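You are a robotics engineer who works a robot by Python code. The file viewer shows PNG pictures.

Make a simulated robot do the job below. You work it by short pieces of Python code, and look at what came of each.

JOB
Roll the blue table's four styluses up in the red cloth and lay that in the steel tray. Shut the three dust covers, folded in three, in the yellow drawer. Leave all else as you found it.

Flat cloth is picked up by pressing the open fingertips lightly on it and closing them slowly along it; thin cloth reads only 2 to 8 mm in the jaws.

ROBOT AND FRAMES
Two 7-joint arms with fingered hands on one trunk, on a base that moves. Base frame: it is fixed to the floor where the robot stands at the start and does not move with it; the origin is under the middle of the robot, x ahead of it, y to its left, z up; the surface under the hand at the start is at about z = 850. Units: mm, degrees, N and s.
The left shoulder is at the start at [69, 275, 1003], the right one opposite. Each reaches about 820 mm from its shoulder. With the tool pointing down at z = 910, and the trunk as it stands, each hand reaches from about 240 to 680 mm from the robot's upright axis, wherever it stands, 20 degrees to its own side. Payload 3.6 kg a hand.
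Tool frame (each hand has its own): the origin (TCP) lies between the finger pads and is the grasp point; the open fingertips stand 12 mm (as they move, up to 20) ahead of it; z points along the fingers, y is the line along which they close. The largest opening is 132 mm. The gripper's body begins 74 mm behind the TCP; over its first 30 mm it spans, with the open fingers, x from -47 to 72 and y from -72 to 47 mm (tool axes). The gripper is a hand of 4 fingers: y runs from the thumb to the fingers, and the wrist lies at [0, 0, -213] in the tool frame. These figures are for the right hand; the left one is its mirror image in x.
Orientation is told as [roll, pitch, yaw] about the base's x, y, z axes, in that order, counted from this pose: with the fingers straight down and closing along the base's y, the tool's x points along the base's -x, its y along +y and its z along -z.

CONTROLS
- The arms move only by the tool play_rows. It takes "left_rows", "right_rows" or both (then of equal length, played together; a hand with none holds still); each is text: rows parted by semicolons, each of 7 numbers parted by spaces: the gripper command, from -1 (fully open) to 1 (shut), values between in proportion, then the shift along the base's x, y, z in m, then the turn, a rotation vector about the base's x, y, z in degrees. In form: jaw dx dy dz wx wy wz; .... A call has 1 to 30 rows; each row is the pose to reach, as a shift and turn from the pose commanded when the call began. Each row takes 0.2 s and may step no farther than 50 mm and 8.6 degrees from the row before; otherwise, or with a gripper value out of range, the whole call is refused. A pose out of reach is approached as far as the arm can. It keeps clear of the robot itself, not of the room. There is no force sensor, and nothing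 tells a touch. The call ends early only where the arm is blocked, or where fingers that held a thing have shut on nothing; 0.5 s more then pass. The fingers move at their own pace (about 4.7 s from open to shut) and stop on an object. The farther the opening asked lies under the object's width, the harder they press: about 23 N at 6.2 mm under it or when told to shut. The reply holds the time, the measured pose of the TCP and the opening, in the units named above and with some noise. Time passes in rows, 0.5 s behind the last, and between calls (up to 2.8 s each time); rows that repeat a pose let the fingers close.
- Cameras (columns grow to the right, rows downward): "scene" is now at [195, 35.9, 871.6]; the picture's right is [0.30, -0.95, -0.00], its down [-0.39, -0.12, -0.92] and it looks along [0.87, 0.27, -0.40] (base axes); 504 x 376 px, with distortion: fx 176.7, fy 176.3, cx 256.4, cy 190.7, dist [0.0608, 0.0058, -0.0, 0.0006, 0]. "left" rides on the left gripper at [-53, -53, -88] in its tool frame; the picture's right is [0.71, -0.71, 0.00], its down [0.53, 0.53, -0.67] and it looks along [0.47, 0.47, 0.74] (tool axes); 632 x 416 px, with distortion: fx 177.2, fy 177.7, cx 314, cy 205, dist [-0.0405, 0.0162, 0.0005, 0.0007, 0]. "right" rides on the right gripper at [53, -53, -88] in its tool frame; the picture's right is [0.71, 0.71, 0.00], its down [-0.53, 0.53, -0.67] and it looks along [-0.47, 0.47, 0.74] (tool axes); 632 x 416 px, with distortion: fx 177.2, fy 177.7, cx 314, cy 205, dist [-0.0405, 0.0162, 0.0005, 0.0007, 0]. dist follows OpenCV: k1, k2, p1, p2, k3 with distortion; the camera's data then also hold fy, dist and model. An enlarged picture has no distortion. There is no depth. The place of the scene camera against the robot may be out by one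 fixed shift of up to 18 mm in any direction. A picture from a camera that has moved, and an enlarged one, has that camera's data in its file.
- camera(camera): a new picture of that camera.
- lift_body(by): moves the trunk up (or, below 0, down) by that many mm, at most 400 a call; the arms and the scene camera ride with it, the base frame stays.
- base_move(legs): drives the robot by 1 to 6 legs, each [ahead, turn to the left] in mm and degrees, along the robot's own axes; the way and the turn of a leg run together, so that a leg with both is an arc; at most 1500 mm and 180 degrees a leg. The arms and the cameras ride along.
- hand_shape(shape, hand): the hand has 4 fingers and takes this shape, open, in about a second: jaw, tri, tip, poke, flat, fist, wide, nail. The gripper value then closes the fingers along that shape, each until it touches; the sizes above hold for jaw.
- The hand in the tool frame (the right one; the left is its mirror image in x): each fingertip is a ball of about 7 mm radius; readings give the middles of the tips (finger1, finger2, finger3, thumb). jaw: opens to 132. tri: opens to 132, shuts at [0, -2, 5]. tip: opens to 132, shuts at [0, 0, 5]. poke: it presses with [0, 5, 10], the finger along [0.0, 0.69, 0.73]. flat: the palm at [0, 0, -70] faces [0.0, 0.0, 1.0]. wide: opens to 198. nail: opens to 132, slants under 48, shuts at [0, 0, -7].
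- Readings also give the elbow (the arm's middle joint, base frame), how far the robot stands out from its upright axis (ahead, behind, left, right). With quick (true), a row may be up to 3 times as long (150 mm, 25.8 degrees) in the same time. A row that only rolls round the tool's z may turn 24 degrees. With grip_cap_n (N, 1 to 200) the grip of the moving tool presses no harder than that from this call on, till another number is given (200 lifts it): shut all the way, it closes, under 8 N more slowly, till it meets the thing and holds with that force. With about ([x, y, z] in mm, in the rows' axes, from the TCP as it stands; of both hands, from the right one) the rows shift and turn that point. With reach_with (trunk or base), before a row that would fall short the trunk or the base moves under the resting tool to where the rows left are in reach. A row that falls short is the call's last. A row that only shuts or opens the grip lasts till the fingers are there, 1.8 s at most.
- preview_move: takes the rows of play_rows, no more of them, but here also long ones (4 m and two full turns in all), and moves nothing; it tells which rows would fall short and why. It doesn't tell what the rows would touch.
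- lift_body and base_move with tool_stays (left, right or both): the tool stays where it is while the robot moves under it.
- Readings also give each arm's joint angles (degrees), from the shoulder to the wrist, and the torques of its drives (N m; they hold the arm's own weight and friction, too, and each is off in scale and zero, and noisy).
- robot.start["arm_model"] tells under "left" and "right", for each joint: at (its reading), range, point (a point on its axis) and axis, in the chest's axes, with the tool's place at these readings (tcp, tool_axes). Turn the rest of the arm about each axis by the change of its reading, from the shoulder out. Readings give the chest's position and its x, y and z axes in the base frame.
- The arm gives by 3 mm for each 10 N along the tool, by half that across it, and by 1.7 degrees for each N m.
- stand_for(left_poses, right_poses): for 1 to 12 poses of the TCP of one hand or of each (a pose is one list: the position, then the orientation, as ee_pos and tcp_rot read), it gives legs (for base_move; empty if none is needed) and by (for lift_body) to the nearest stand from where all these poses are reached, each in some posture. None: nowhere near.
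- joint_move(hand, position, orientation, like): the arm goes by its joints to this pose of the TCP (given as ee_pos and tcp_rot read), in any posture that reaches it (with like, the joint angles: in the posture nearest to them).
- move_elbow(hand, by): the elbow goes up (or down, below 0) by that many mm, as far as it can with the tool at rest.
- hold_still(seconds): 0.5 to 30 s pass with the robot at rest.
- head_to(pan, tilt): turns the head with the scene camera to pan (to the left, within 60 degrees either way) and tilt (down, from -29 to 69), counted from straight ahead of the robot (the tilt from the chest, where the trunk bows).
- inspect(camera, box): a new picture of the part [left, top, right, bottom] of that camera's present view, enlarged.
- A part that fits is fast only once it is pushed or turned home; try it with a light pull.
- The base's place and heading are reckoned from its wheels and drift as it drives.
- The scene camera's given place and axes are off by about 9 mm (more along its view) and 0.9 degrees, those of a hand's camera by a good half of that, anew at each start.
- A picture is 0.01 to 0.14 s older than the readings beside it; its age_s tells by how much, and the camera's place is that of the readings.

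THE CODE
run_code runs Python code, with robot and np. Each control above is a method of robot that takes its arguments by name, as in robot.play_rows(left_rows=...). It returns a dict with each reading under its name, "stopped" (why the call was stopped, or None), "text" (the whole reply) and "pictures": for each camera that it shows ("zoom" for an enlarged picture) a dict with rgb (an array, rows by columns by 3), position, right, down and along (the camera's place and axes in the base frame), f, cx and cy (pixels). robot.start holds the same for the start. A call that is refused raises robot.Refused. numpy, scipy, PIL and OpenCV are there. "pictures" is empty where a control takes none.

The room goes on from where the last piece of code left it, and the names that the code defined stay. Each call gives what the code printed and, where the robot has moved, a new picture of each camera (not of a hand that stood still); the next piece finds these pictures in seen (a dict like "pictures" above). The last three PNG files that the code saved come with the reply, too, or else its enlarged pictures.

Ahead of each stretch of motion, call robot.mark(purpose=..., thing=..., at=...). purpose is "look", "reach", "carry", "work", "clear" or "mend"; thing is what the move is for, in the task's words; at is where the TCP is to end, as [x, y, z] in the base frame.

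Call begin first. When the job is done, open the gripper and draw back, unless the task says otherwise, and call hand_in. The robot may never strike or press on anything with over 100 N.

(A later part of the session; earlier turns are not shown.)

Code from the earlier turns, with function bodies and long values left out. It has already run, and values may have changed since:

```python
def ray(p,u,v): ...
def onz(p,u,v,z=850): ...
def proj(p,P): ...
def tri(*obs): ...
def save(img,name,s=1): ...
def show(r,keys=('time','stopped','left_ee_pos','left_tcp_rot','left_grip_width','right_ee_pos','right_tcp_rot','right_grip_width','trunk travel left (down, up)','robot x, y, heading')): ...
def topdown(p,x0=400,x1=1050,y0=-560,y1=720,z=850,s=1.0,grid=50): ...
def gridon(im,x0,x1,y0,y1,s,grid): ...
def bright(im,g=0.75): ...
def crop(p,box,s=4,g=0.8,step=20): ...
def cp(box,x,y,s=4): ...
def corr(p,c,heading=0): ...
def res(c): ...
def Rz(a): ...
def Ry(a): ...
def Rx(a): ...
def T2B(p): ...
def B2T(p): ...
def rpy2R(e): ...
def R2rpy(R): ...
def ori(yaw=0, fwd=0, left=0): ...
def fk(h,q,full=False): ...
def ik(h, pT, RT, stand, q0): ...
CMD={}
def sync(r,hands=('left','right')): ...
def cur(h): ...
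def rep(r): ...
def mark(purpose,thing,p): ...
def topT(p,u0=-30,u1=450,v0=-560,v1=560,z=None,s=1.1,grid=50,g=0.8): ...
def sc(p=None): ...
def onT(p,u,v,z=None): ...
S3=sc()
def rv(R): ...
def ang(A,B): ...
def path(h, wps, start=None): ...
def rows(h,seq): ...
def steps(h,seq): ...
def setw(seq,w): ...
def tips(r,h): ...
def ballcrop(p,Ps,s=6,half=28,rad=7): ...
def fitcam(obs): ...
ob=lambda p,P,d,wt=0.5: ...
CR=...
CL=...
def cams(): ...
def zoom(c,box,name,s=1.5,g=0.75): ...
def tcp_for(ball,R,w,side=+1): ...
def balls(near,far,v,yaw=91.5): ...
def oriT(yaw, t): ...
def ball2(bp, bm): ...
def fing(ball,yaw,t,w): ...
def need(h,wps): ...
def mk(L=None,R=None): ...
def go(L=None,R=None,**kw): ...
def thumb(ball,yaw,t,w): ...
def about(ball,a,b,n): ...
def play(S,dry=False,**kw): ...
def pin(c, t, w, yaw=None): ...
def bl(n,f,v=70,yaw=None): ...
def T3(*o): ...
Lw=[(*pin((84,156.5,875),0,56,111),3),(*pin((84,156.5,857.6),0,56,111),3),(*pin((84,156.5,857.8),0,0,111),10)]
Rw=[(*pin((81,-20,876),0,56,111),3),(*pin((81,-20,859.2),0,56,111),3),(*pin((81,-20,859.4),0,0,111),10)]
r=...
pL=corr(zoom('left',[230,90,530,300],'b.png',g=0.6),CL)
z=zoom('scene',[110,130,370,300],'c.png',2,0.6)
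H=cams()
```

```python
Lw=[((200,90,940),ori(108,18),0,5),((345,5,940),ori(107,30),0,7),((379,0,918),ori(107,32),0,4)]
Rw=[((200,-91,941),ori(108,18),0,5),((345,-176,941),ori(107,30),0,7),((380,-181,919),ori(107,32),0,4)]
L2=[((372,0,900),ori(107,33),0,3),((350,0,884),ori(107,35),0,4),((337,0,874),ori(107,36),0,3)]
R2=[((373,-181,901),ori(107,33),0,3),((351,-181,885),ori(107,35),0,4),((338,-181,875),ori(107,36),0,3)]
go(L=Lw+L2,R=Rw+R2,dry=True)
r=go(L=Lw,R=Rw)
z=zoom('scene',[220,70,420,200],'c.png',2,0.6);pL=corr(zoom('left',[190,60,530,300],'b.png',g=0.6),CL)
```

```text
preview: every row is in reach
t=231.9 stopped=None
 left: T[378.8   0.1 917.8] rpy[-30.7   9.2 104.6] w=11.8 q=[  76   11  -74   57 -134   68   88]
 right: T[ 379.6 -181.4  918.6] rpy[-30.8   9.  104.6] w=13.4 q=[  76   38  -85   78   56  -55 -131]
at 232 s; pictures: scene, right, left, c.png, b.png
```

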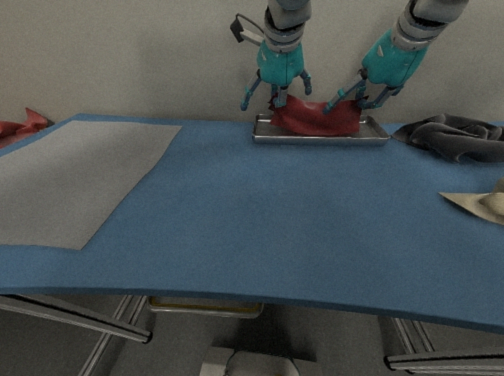

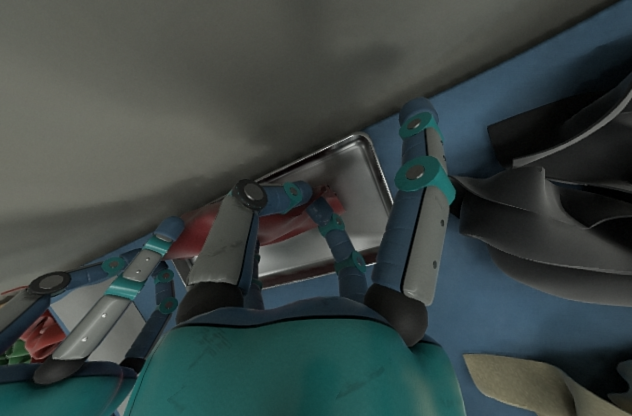

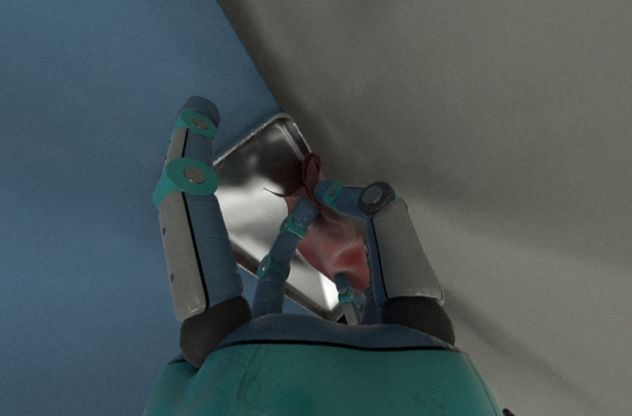

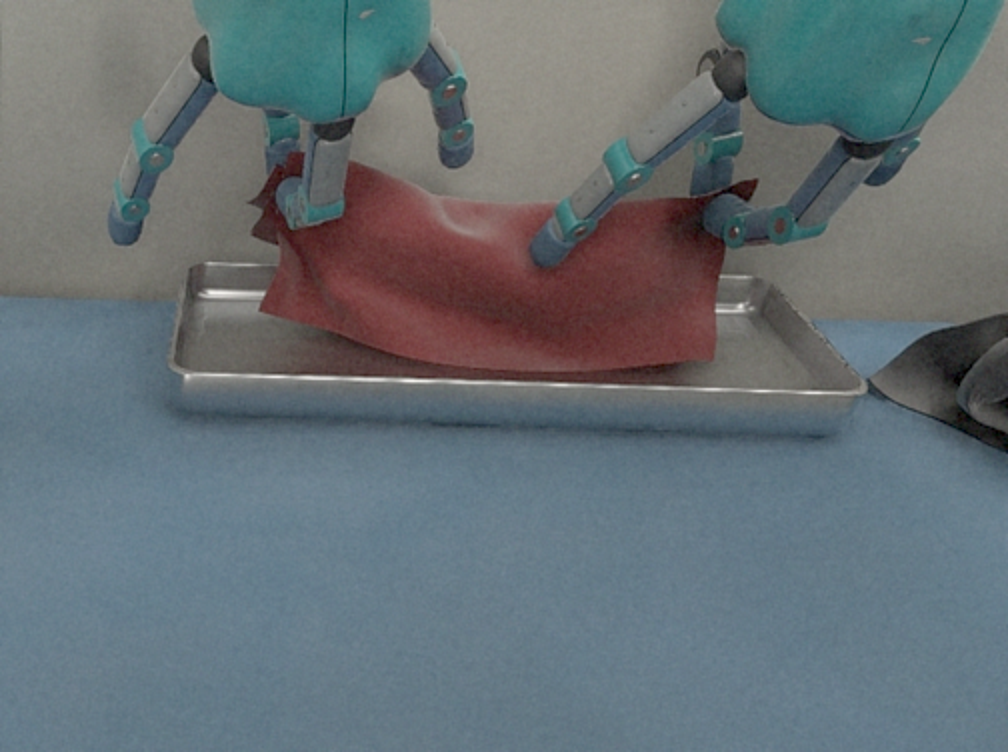

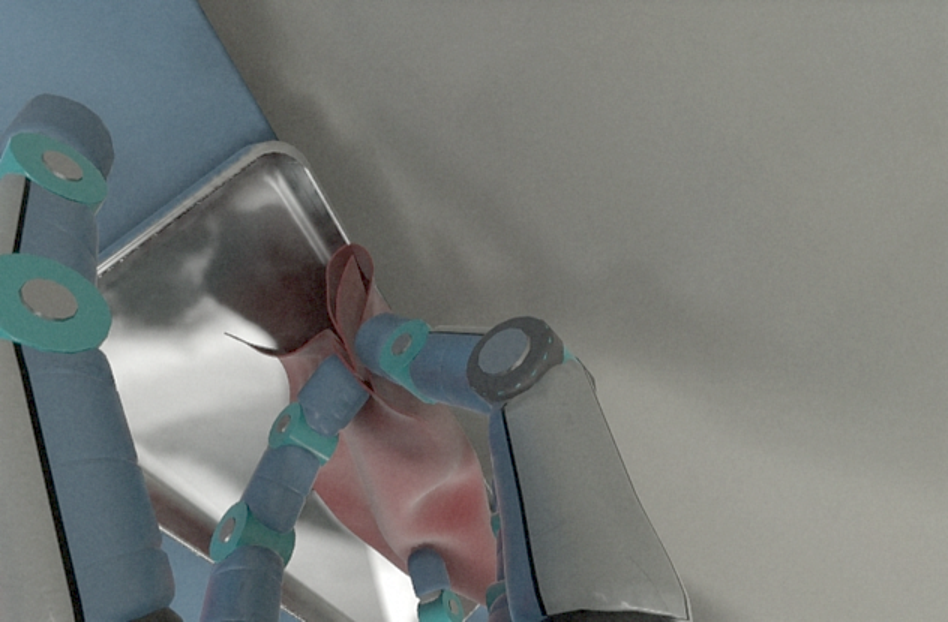

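```python
L2=[((377,0,904),ori(105,29),0,3),((358,0,890),ori(104,23),0,4),((344,0,881),ori(103,18),0,4)]
R2=[((378,-181,906),ori(105,29),0,3),((359,-181,892),ori(104,23),0,4),((345,-181,882),ori(103,18),0,4)]
r=go(L=L2,R=R2)
z=zoom('scene',[220,70,420,200],'c.png',2,0.6);pL=corr(zoom('left',[190,60,530,300],'b.png',g=0.6),CL);pR=corr(zoom('right',[110,60,450,300],'a.png',g=0.6),CR)
```

```text
t=234.7 stopped=None
 left: T[344.5   0.  880.7] rpy[-17.4   3.9 102.4] w=11.8 q=[  74    7  -72   49 -122   71   74]
 right: T[ 344.6 -180.   882.7] rpy[-17.6   3.9 102.5] w=13.4 q=[  74   36  -84   72   70  -61 -138]
at 235 s; pictures: scene, right, left, c.png, b.png, a.png
```

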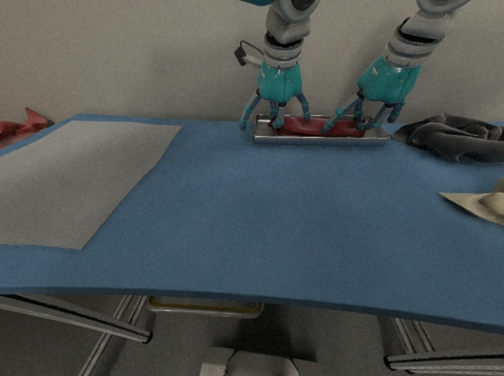

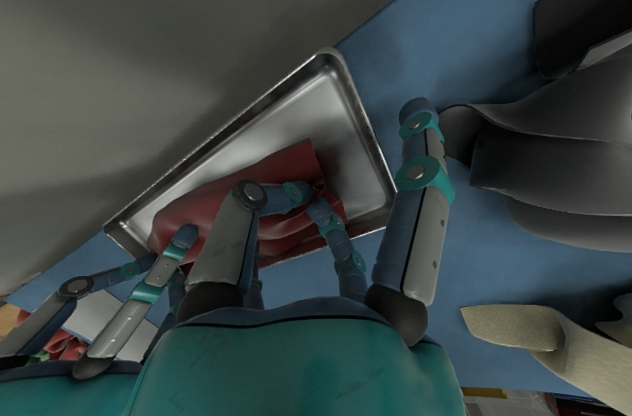

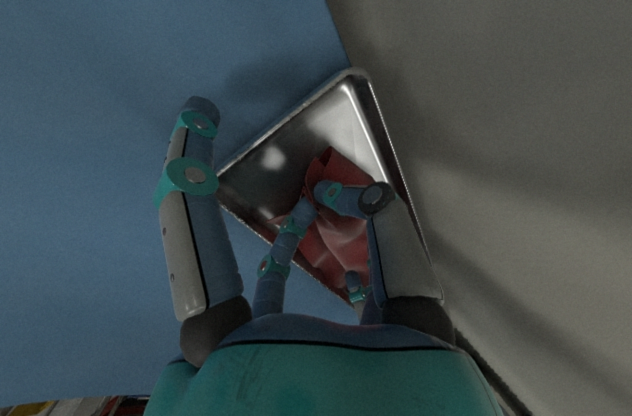

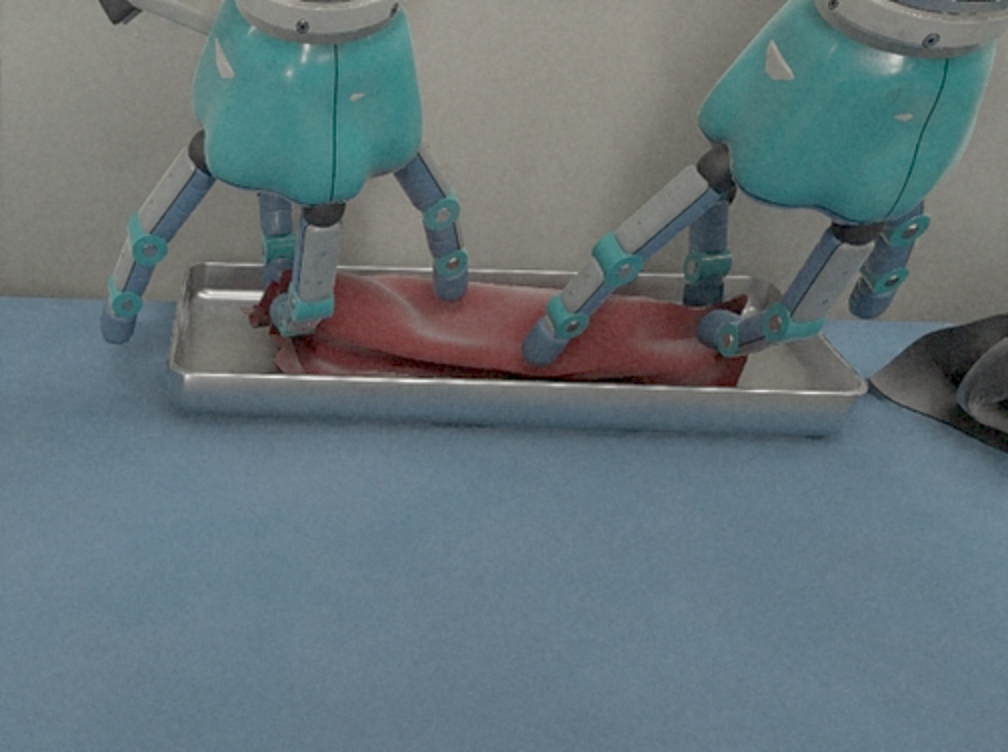

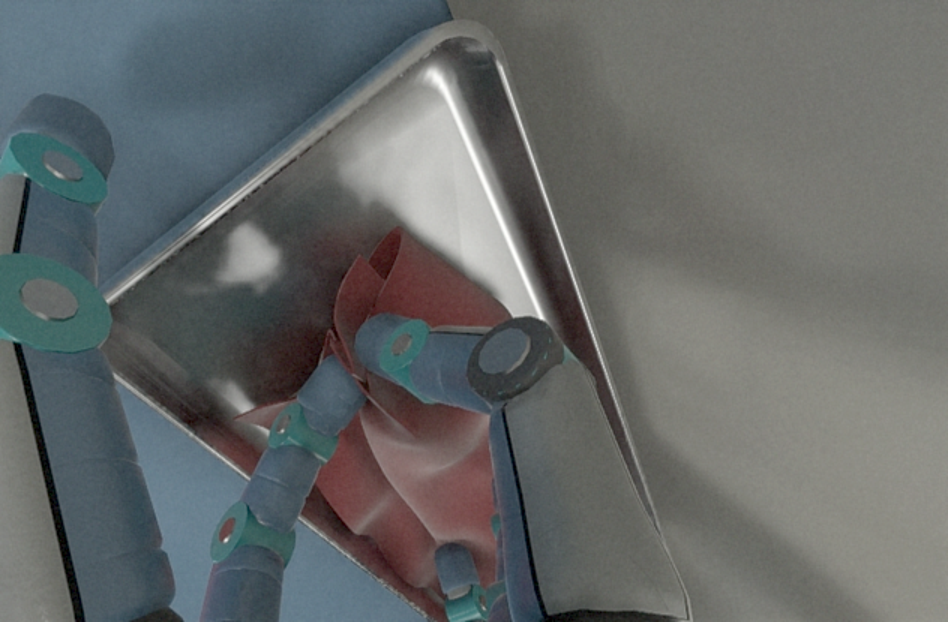

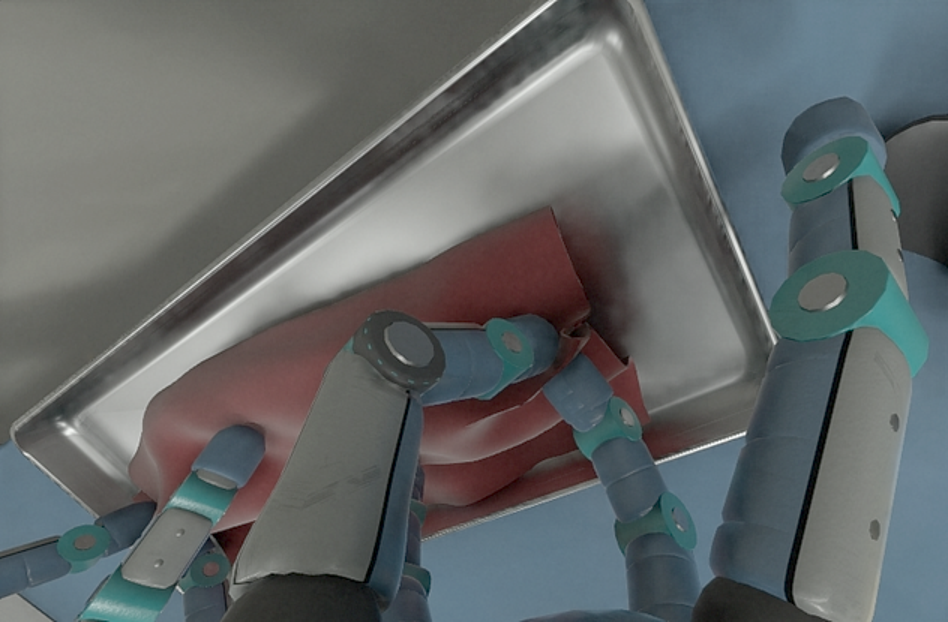

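```python
mark('mend','red cloth roll',(384,-181,922))
for f in (55,48,42):
    L2=[((356,2,905),ori(103,28),0,3),((384,2,924),ori(102,f),0,5)]
    R2=[((357,-183,906),ori(103,28),0,3),((385,-183,925),ori(102,f),0,5)]
    if go(L=L2,R=R2,dry=True): break
r=go(L=L2,R=R2)
z=zoom('scene',[220,70,420,200],'c.png',2,0.6);pL=corr(zoom('left',[190,60,530,300],'b.png',g=0.6),CL);pR=corr(zoom('right',[110,60,450,300],'a.png',g=0.6),CR)
```

```text
preview: every row is in reach
t=237.8 stopped=None
 left: T[383.9   3.  924.5] rpy[-54.2   9.8  96.9] w=11.5 q=[  77   14  -90   70 -158   66  112]
 right: T[ 384.4 -182.7  925.5] rpy[-54.6   9.6  97. ] w=13.4 q=[  67   41  -85   89   15  -55 -100]
at 238 s; pictures: scene, right, left, c.png, b.png, a.png
```

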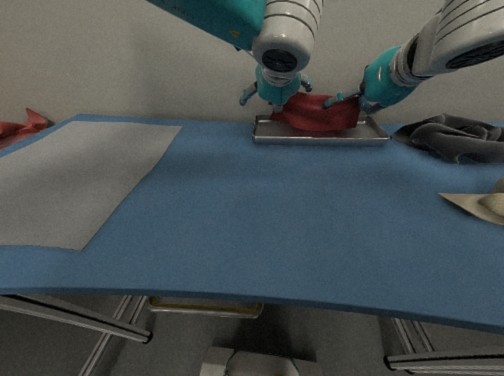

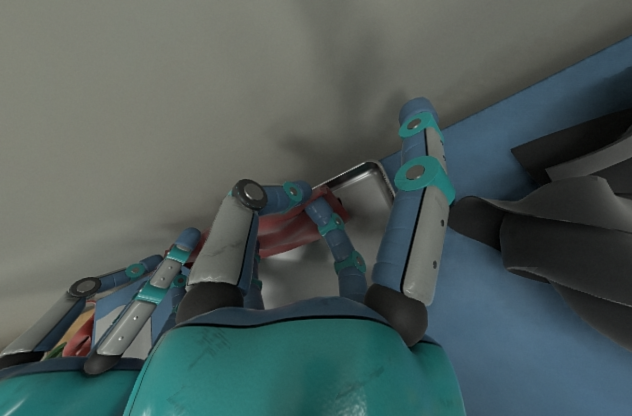

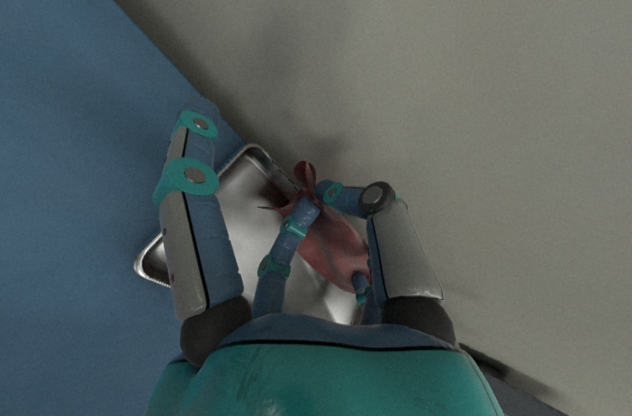

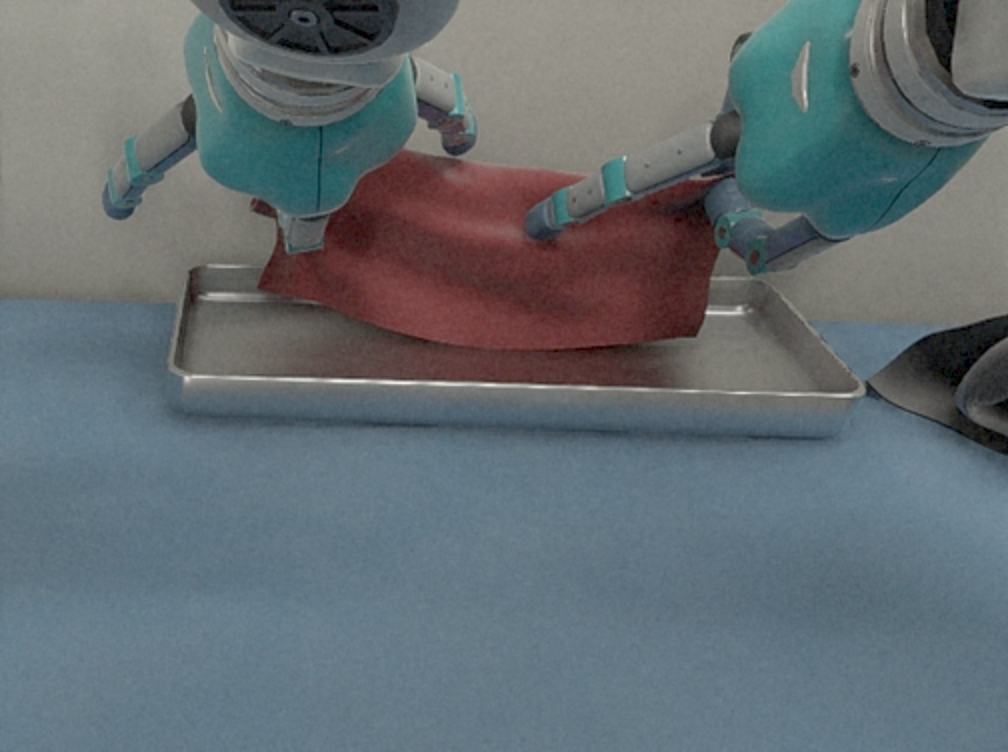

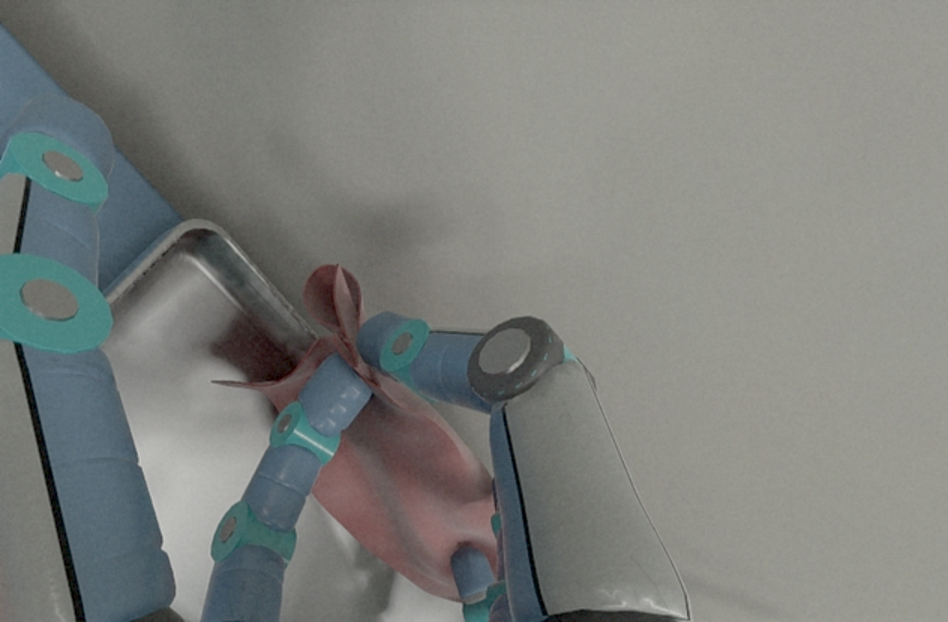

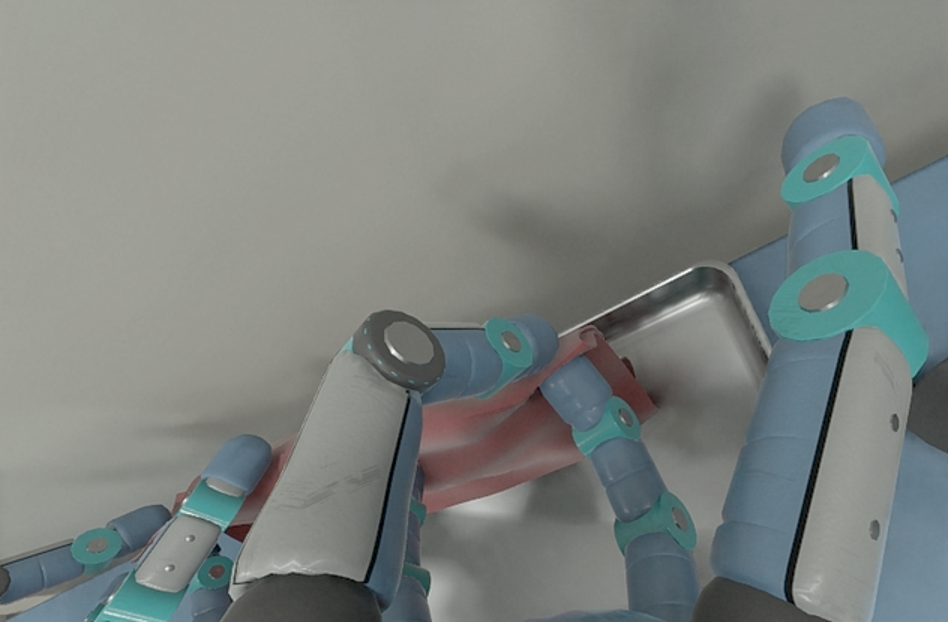

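```python
print(CMD['left'][0],CMD['right'][0],CMD['left'][2],CMD['right'][2])
print(cur('left'),cur('right'))
import inspect as _i
p=sc()
save(bright(p['rgb']),'s.png',2)
```

```text
[875.1 111.8 924. ] [897.7 -71.8 925. ] 0.0 0.0
(array([384.,   2., 924.]), array([[ 0.1, -0.6,  0.8],
       [-1. , -0.2, -0. ],
       [ 0.2, -0.8, -0.6]]), np.float64(0.0)) (array([ 385., -183.,  925.]), array([[ 0.1, -0.6,  0.8],
       [-1. , -0.2, -0. ],
       [ 0.2, -0.8, -0.6]]), np.float64(0.0))
at 238 s; pictures: s.png
```

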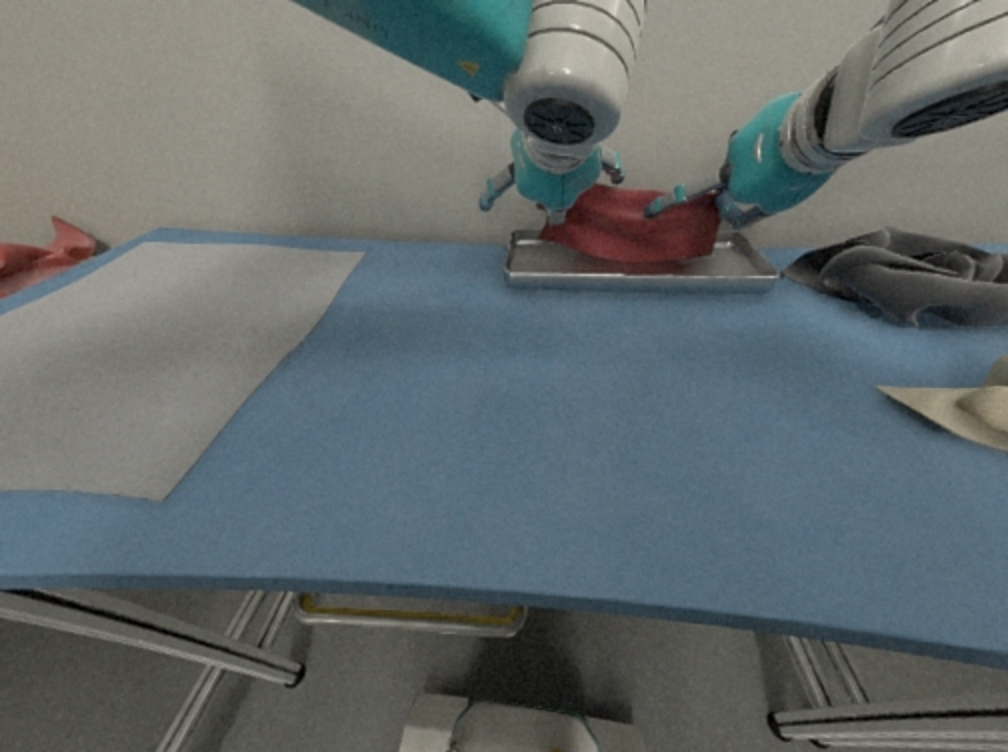

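```python
z=zoom('scene',[240,70,400,160],'z.png',s=1.5)
c=cams()
save(bright(c['left']['rgb']),'l.png',1.5);save(bright(c['right']['rgb']),'r.png',1.5)
```

```text
at 238 s; pictures: z.png, l.png, r.png
```

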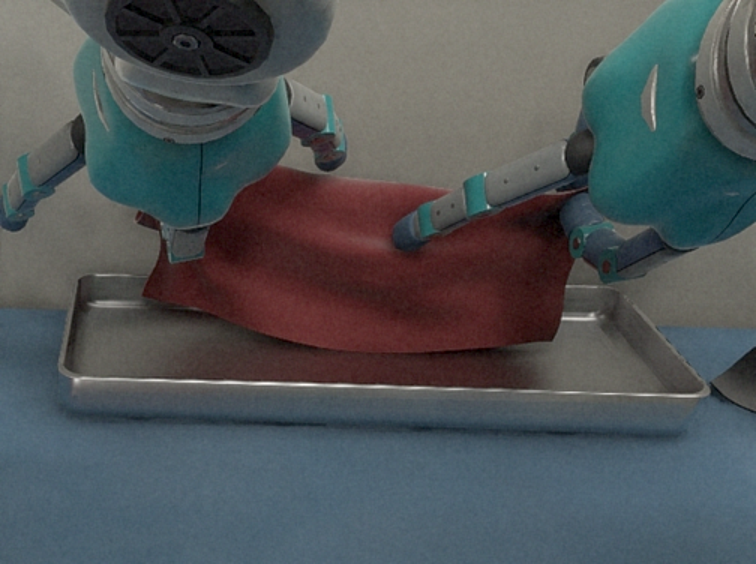

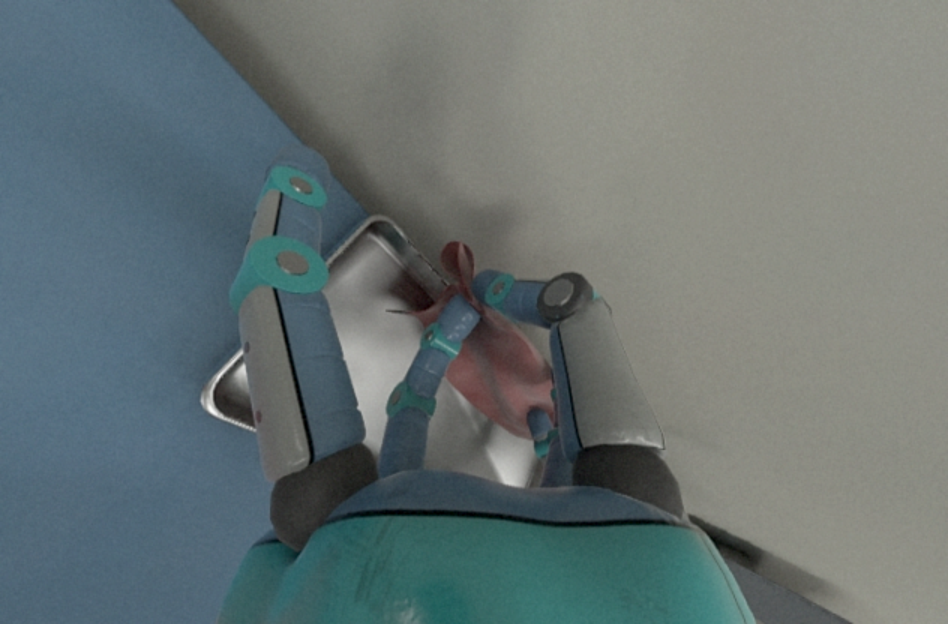

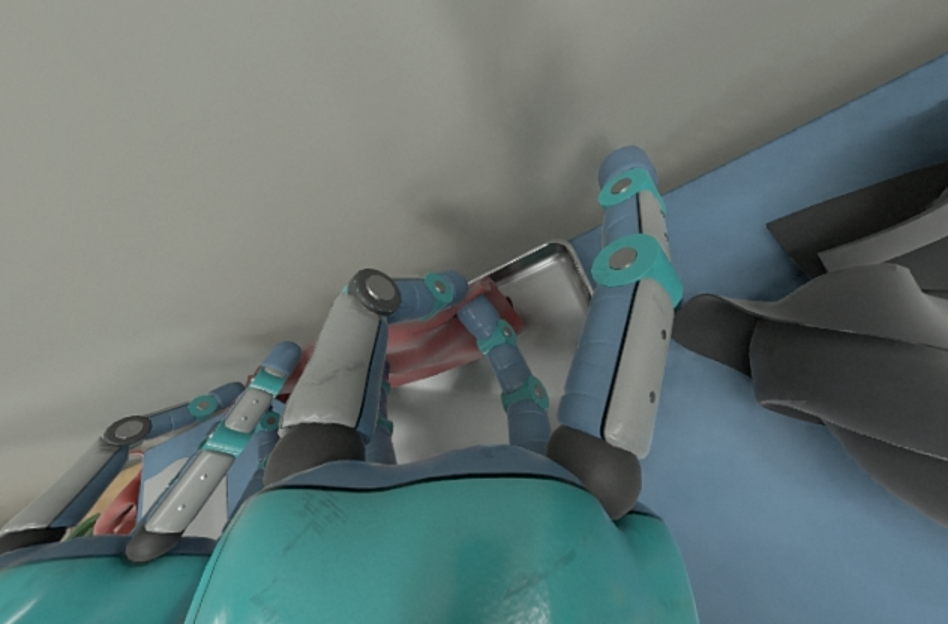

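```python
mark('carry','red cloth roll',(345,-90,882))
def both(wps,vl=2,vr=-182,**kw):
    L=[((u,vl,z),ori(102,t),None,n) for u,z,t,n in wps]
    R=[((u+.5,vr,z+1),ori(102,t),None,n) for u,z,t,n in wps]
    return go(L=L,R=R,**kw)
r=both([(383,912,55,3),(362,904,47,5)])
rep(r)
z=zoom('scene',[240,70,400,160],'z.png',s=1.5)
c=cams()
save(bright(c['left']['rgb']),'l.png',1.5);save(bright(c['right']['rgb']),'r.png',1.5)
```

```text
t=240.1 stopped=None
 left: T[362.3   2.5 904.7] rpy[-46.4   8.6  98. ] w=11.5 q=[  81   14  -96   71 -145   64  112]
 right: T[ 362.6 -182.4  905.4] rpy[-46.2   8.8  98.4] w=13.4 q=[  69   42  -86   90   26  -56 -105]
t=240.1 stopped=None
 left: T[362.3   2.5 904.7] rpy[-46.4   8.6  98. ] w=11.5 q=[  81   14  -96   71 -145   64  112]
 right: T[ 362.6 -182.4  905.4] rpy[-46.2   8.8  98.4] w=13.4 q=[  69   42  -86   90   26  -56 -105]
at 241 s; pictures: scene, right, left, z.png, l.png, r.png
```

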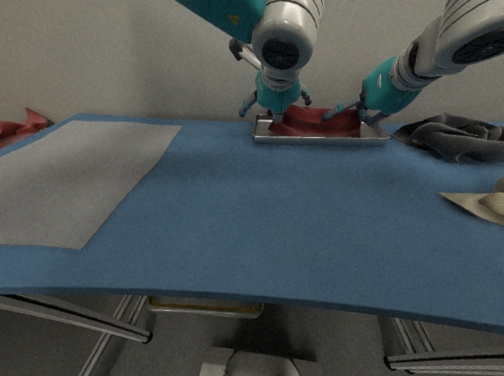

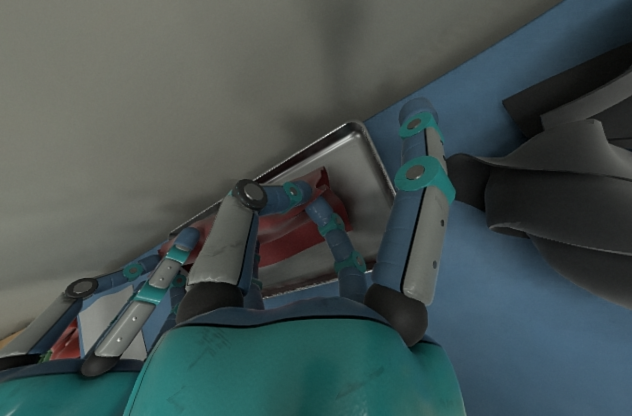

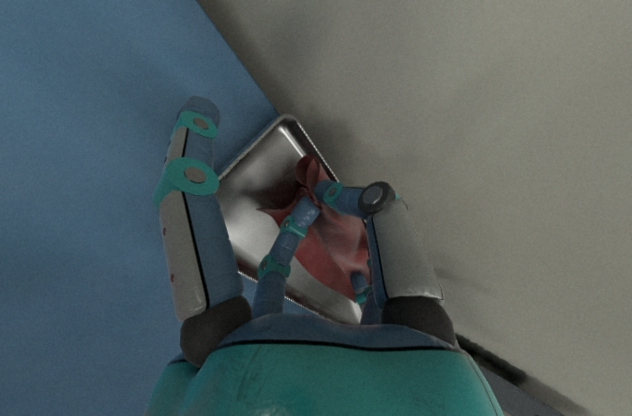

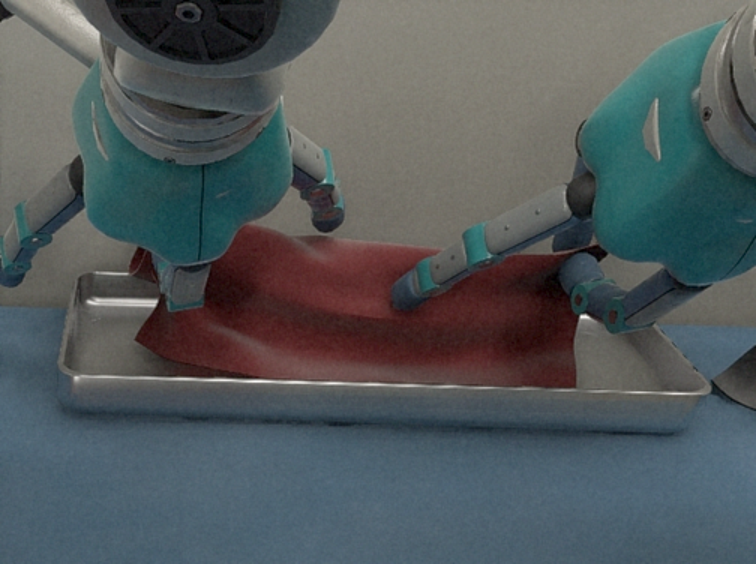

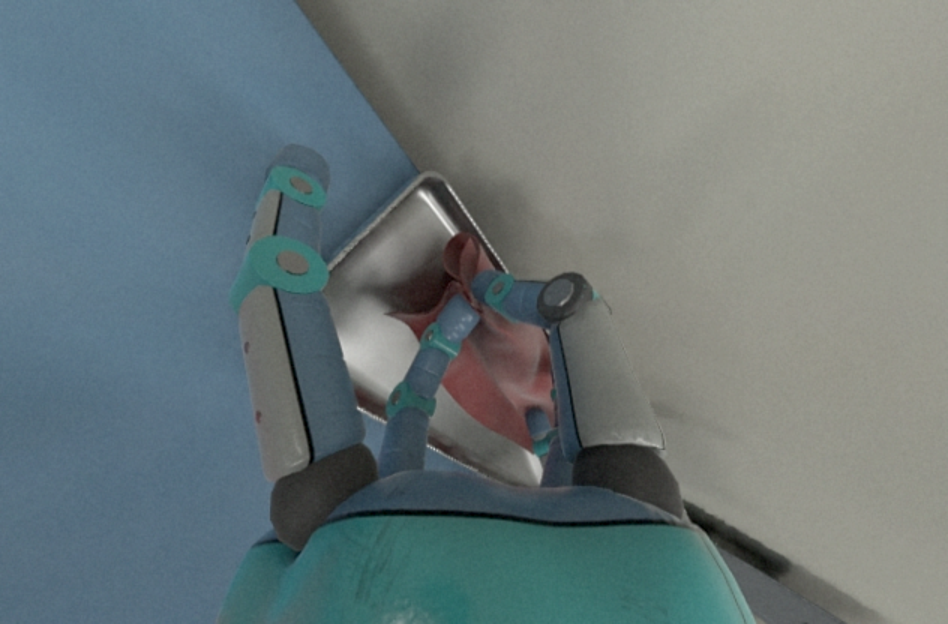

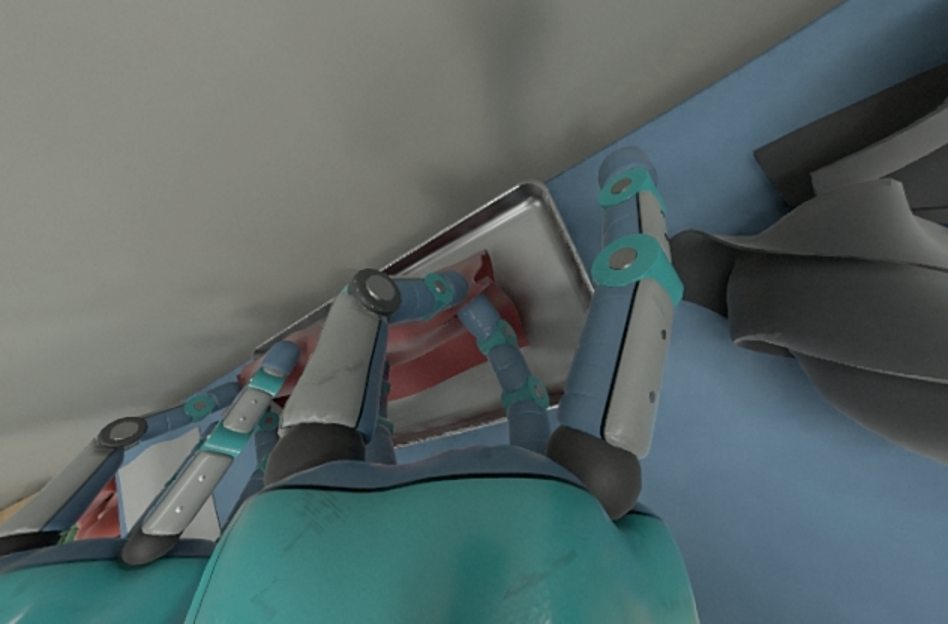

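```python
print('left corner',T3((z,135,342),(c['left'],388,315)))
print('right corner',T3((z,577,386),(c['right'],528,345)))
print('right edge on floor',onT(c['right'],528/1.5,345/1.5,855),onT(c['right'],395/1.5,400/1.5,855))
print('left edge on floor',onT(c['left'],445/1.5,385/1.5,855),onT(c['left'],530/1.5,450/1.5,855))
print('rim',onT(c['right'],400/1.5,447/1.5,872),onT(c['right'],500/1.5,423/1.5,872),onT(c['left'],430/1.5,447/1.5,872),onT(c['left'],360/1.5,408/1.5,872))
zl=corr(zoom('left',[220,130,380,330],'zl.png',s=1.5),CL)
zr=corr(zoom('right',[230,140,400,310],'zr.png',s=1.5),CR)
```

```text
left corner (array([339. ,  14.4, 868.6]), 2.0)
right corner (array([ 331.5, -190.1,  856.5]), 2.9)
right edge on floor [ 332.9 -187.3  855. ] [331.1 -79.  855. ]
left edge on floor [329.8 -56.2 855. ] [ 329.3 -191.5  855. ]
rim [302.6 -85.7 872. ] [ 299.9 -159.3  872. ] [296.1 -59.7 872. ] [297.   -5.9 872. ]
at 244 s; pictures: zl.png, zr.png
```

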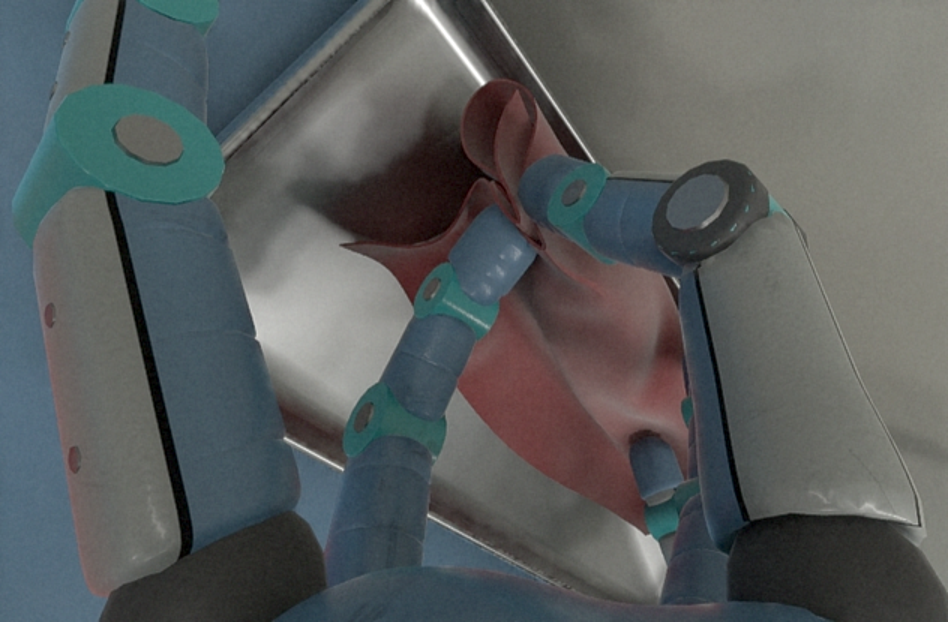

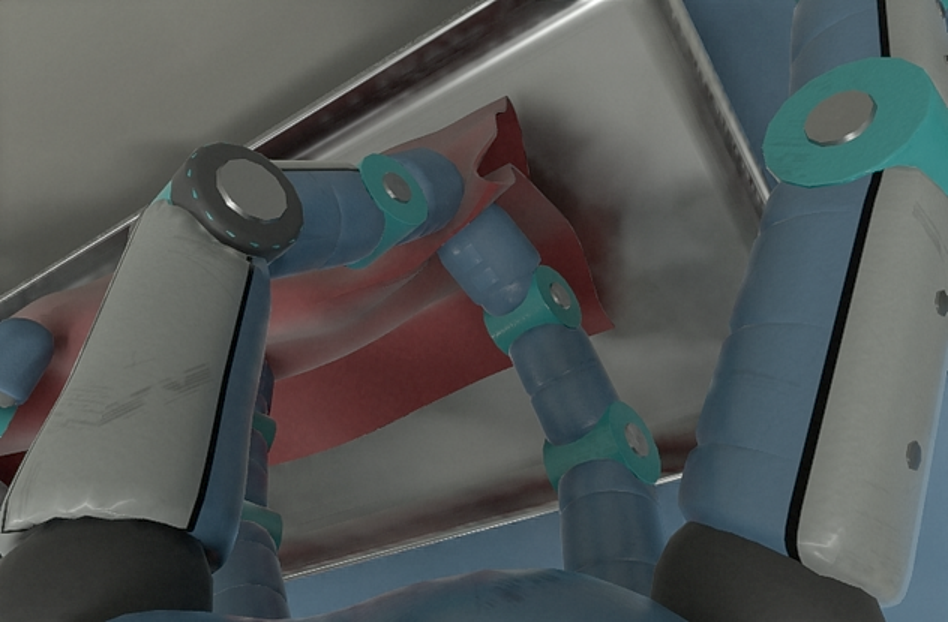

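```python
def both2(wps,vl=2,vr=-182,**kw):
    L=[((u,vl,zl),ori(102,t),None,n) for u,zl,zr,t,n in wps]
    R=[((u+.5,vr,zr),ori(102,t),None,n) for u,zl,zr,t,n in wps]
    return go(L=L,R=R,**kw)
mark('carry','red cloth roll',(332,-90,884))
r=both2([(345,908,920,47,3),(305,905,918,47,4),(284,903,912,47,3)])
z=zoom('scene',[240,70,400,170],'z.png',s=1.5)
zl=corr(zoom('left',[220,130,380,330],'zl.png',s=1.5),CL)
zr=corr(zoom('right',[230,140,400,310],'zr.png',s=1.5),CR)
```

```text
t=246.4 stopped=None
 left: T[284.3   2.4 903.3] rpy[-46.4   8.5  98. ] w=11.5 q=[  80   16  -98   89 -149   76  123]
 right: T[ 284.5 -181.4  912.2] rpy[-46.3   8.8  98.4] w=13.4 q=[ 65  48 -87 110  19 -67 -97]
at 246 s; pictures: scene, right, left, z.png, zl.png, zr.png
```

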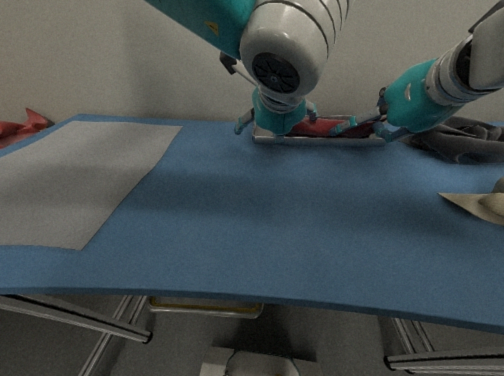

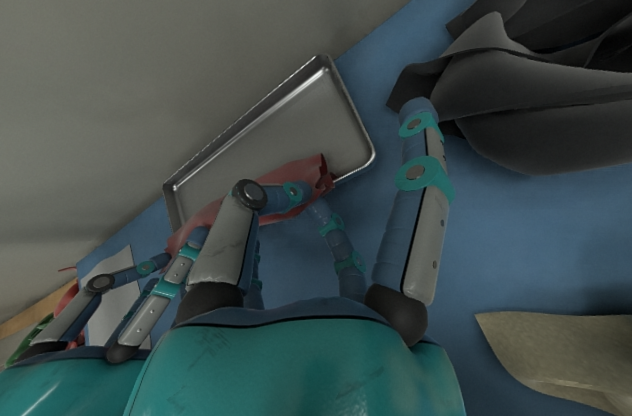

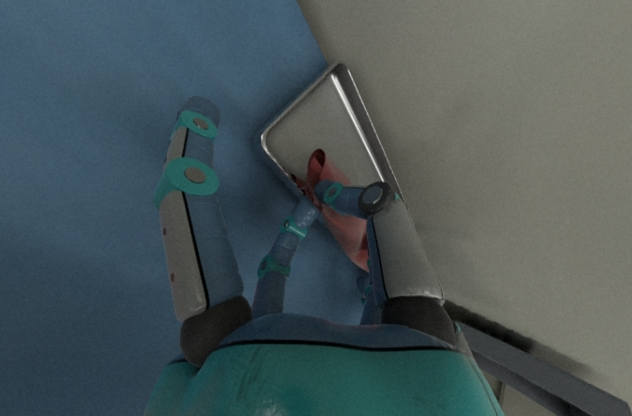

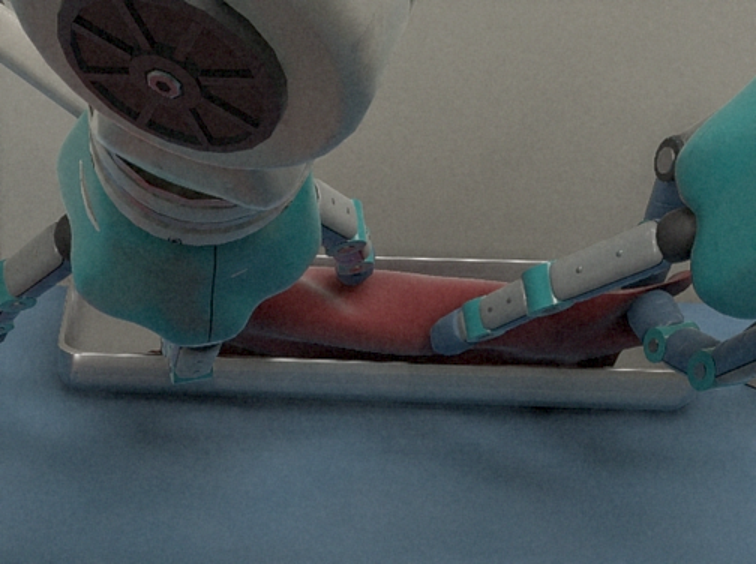

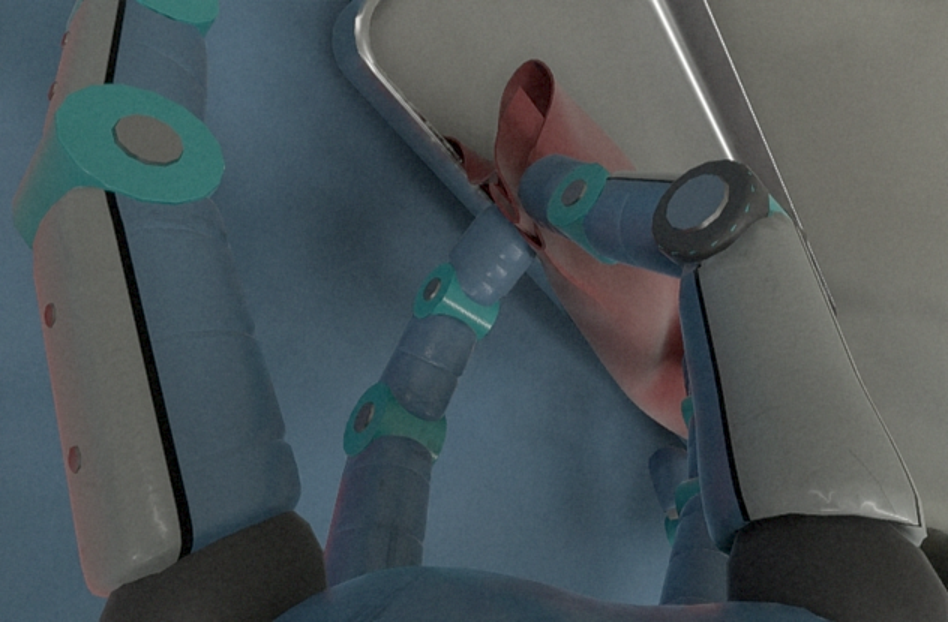

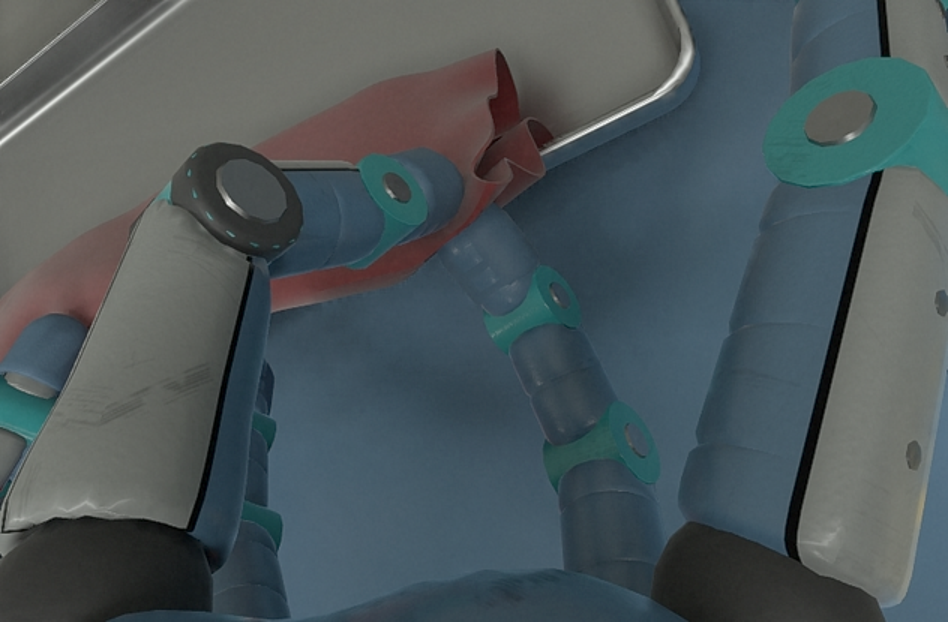

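```python
L=[((274,2,904),ori(102,47),None,3),((287,2,896),ori(102,45),None,3),((300,2,895),ori(102,40),None,2)]
R=[((262,-182,912),ori(102,47),None,3),((285,-182,898),ori(102,45),None,3),((300,-182,896),ori(102,40),None,2)]
r=go(L=L,R=R)
z=zoom('scene',[240,70,400,170],'z.png',s=1.5)
zl=corr(zoom('left',[220,130,380,330],'zl.png',s=1.5),CL)
zr=corr(zoom('right',[230,140,400,310],'zr.png',s=1.5),CR)
```

```text
t=248.5 stopped=None
 left: T[299.8   1.9 895.7] rpy[-39.4   7.7  99.1] w=11.5 q=[  80   17  -94   83 -141   71  115]
 right: T[ 299.7 -181.9  896.5] rpy[-39.5   7.6  99.3] w=13.4 q=[  68   46  -87  102   30  -62 -103]
at 248 s; pictures: scene, right, left, z.png, zl.png, zr.png
```

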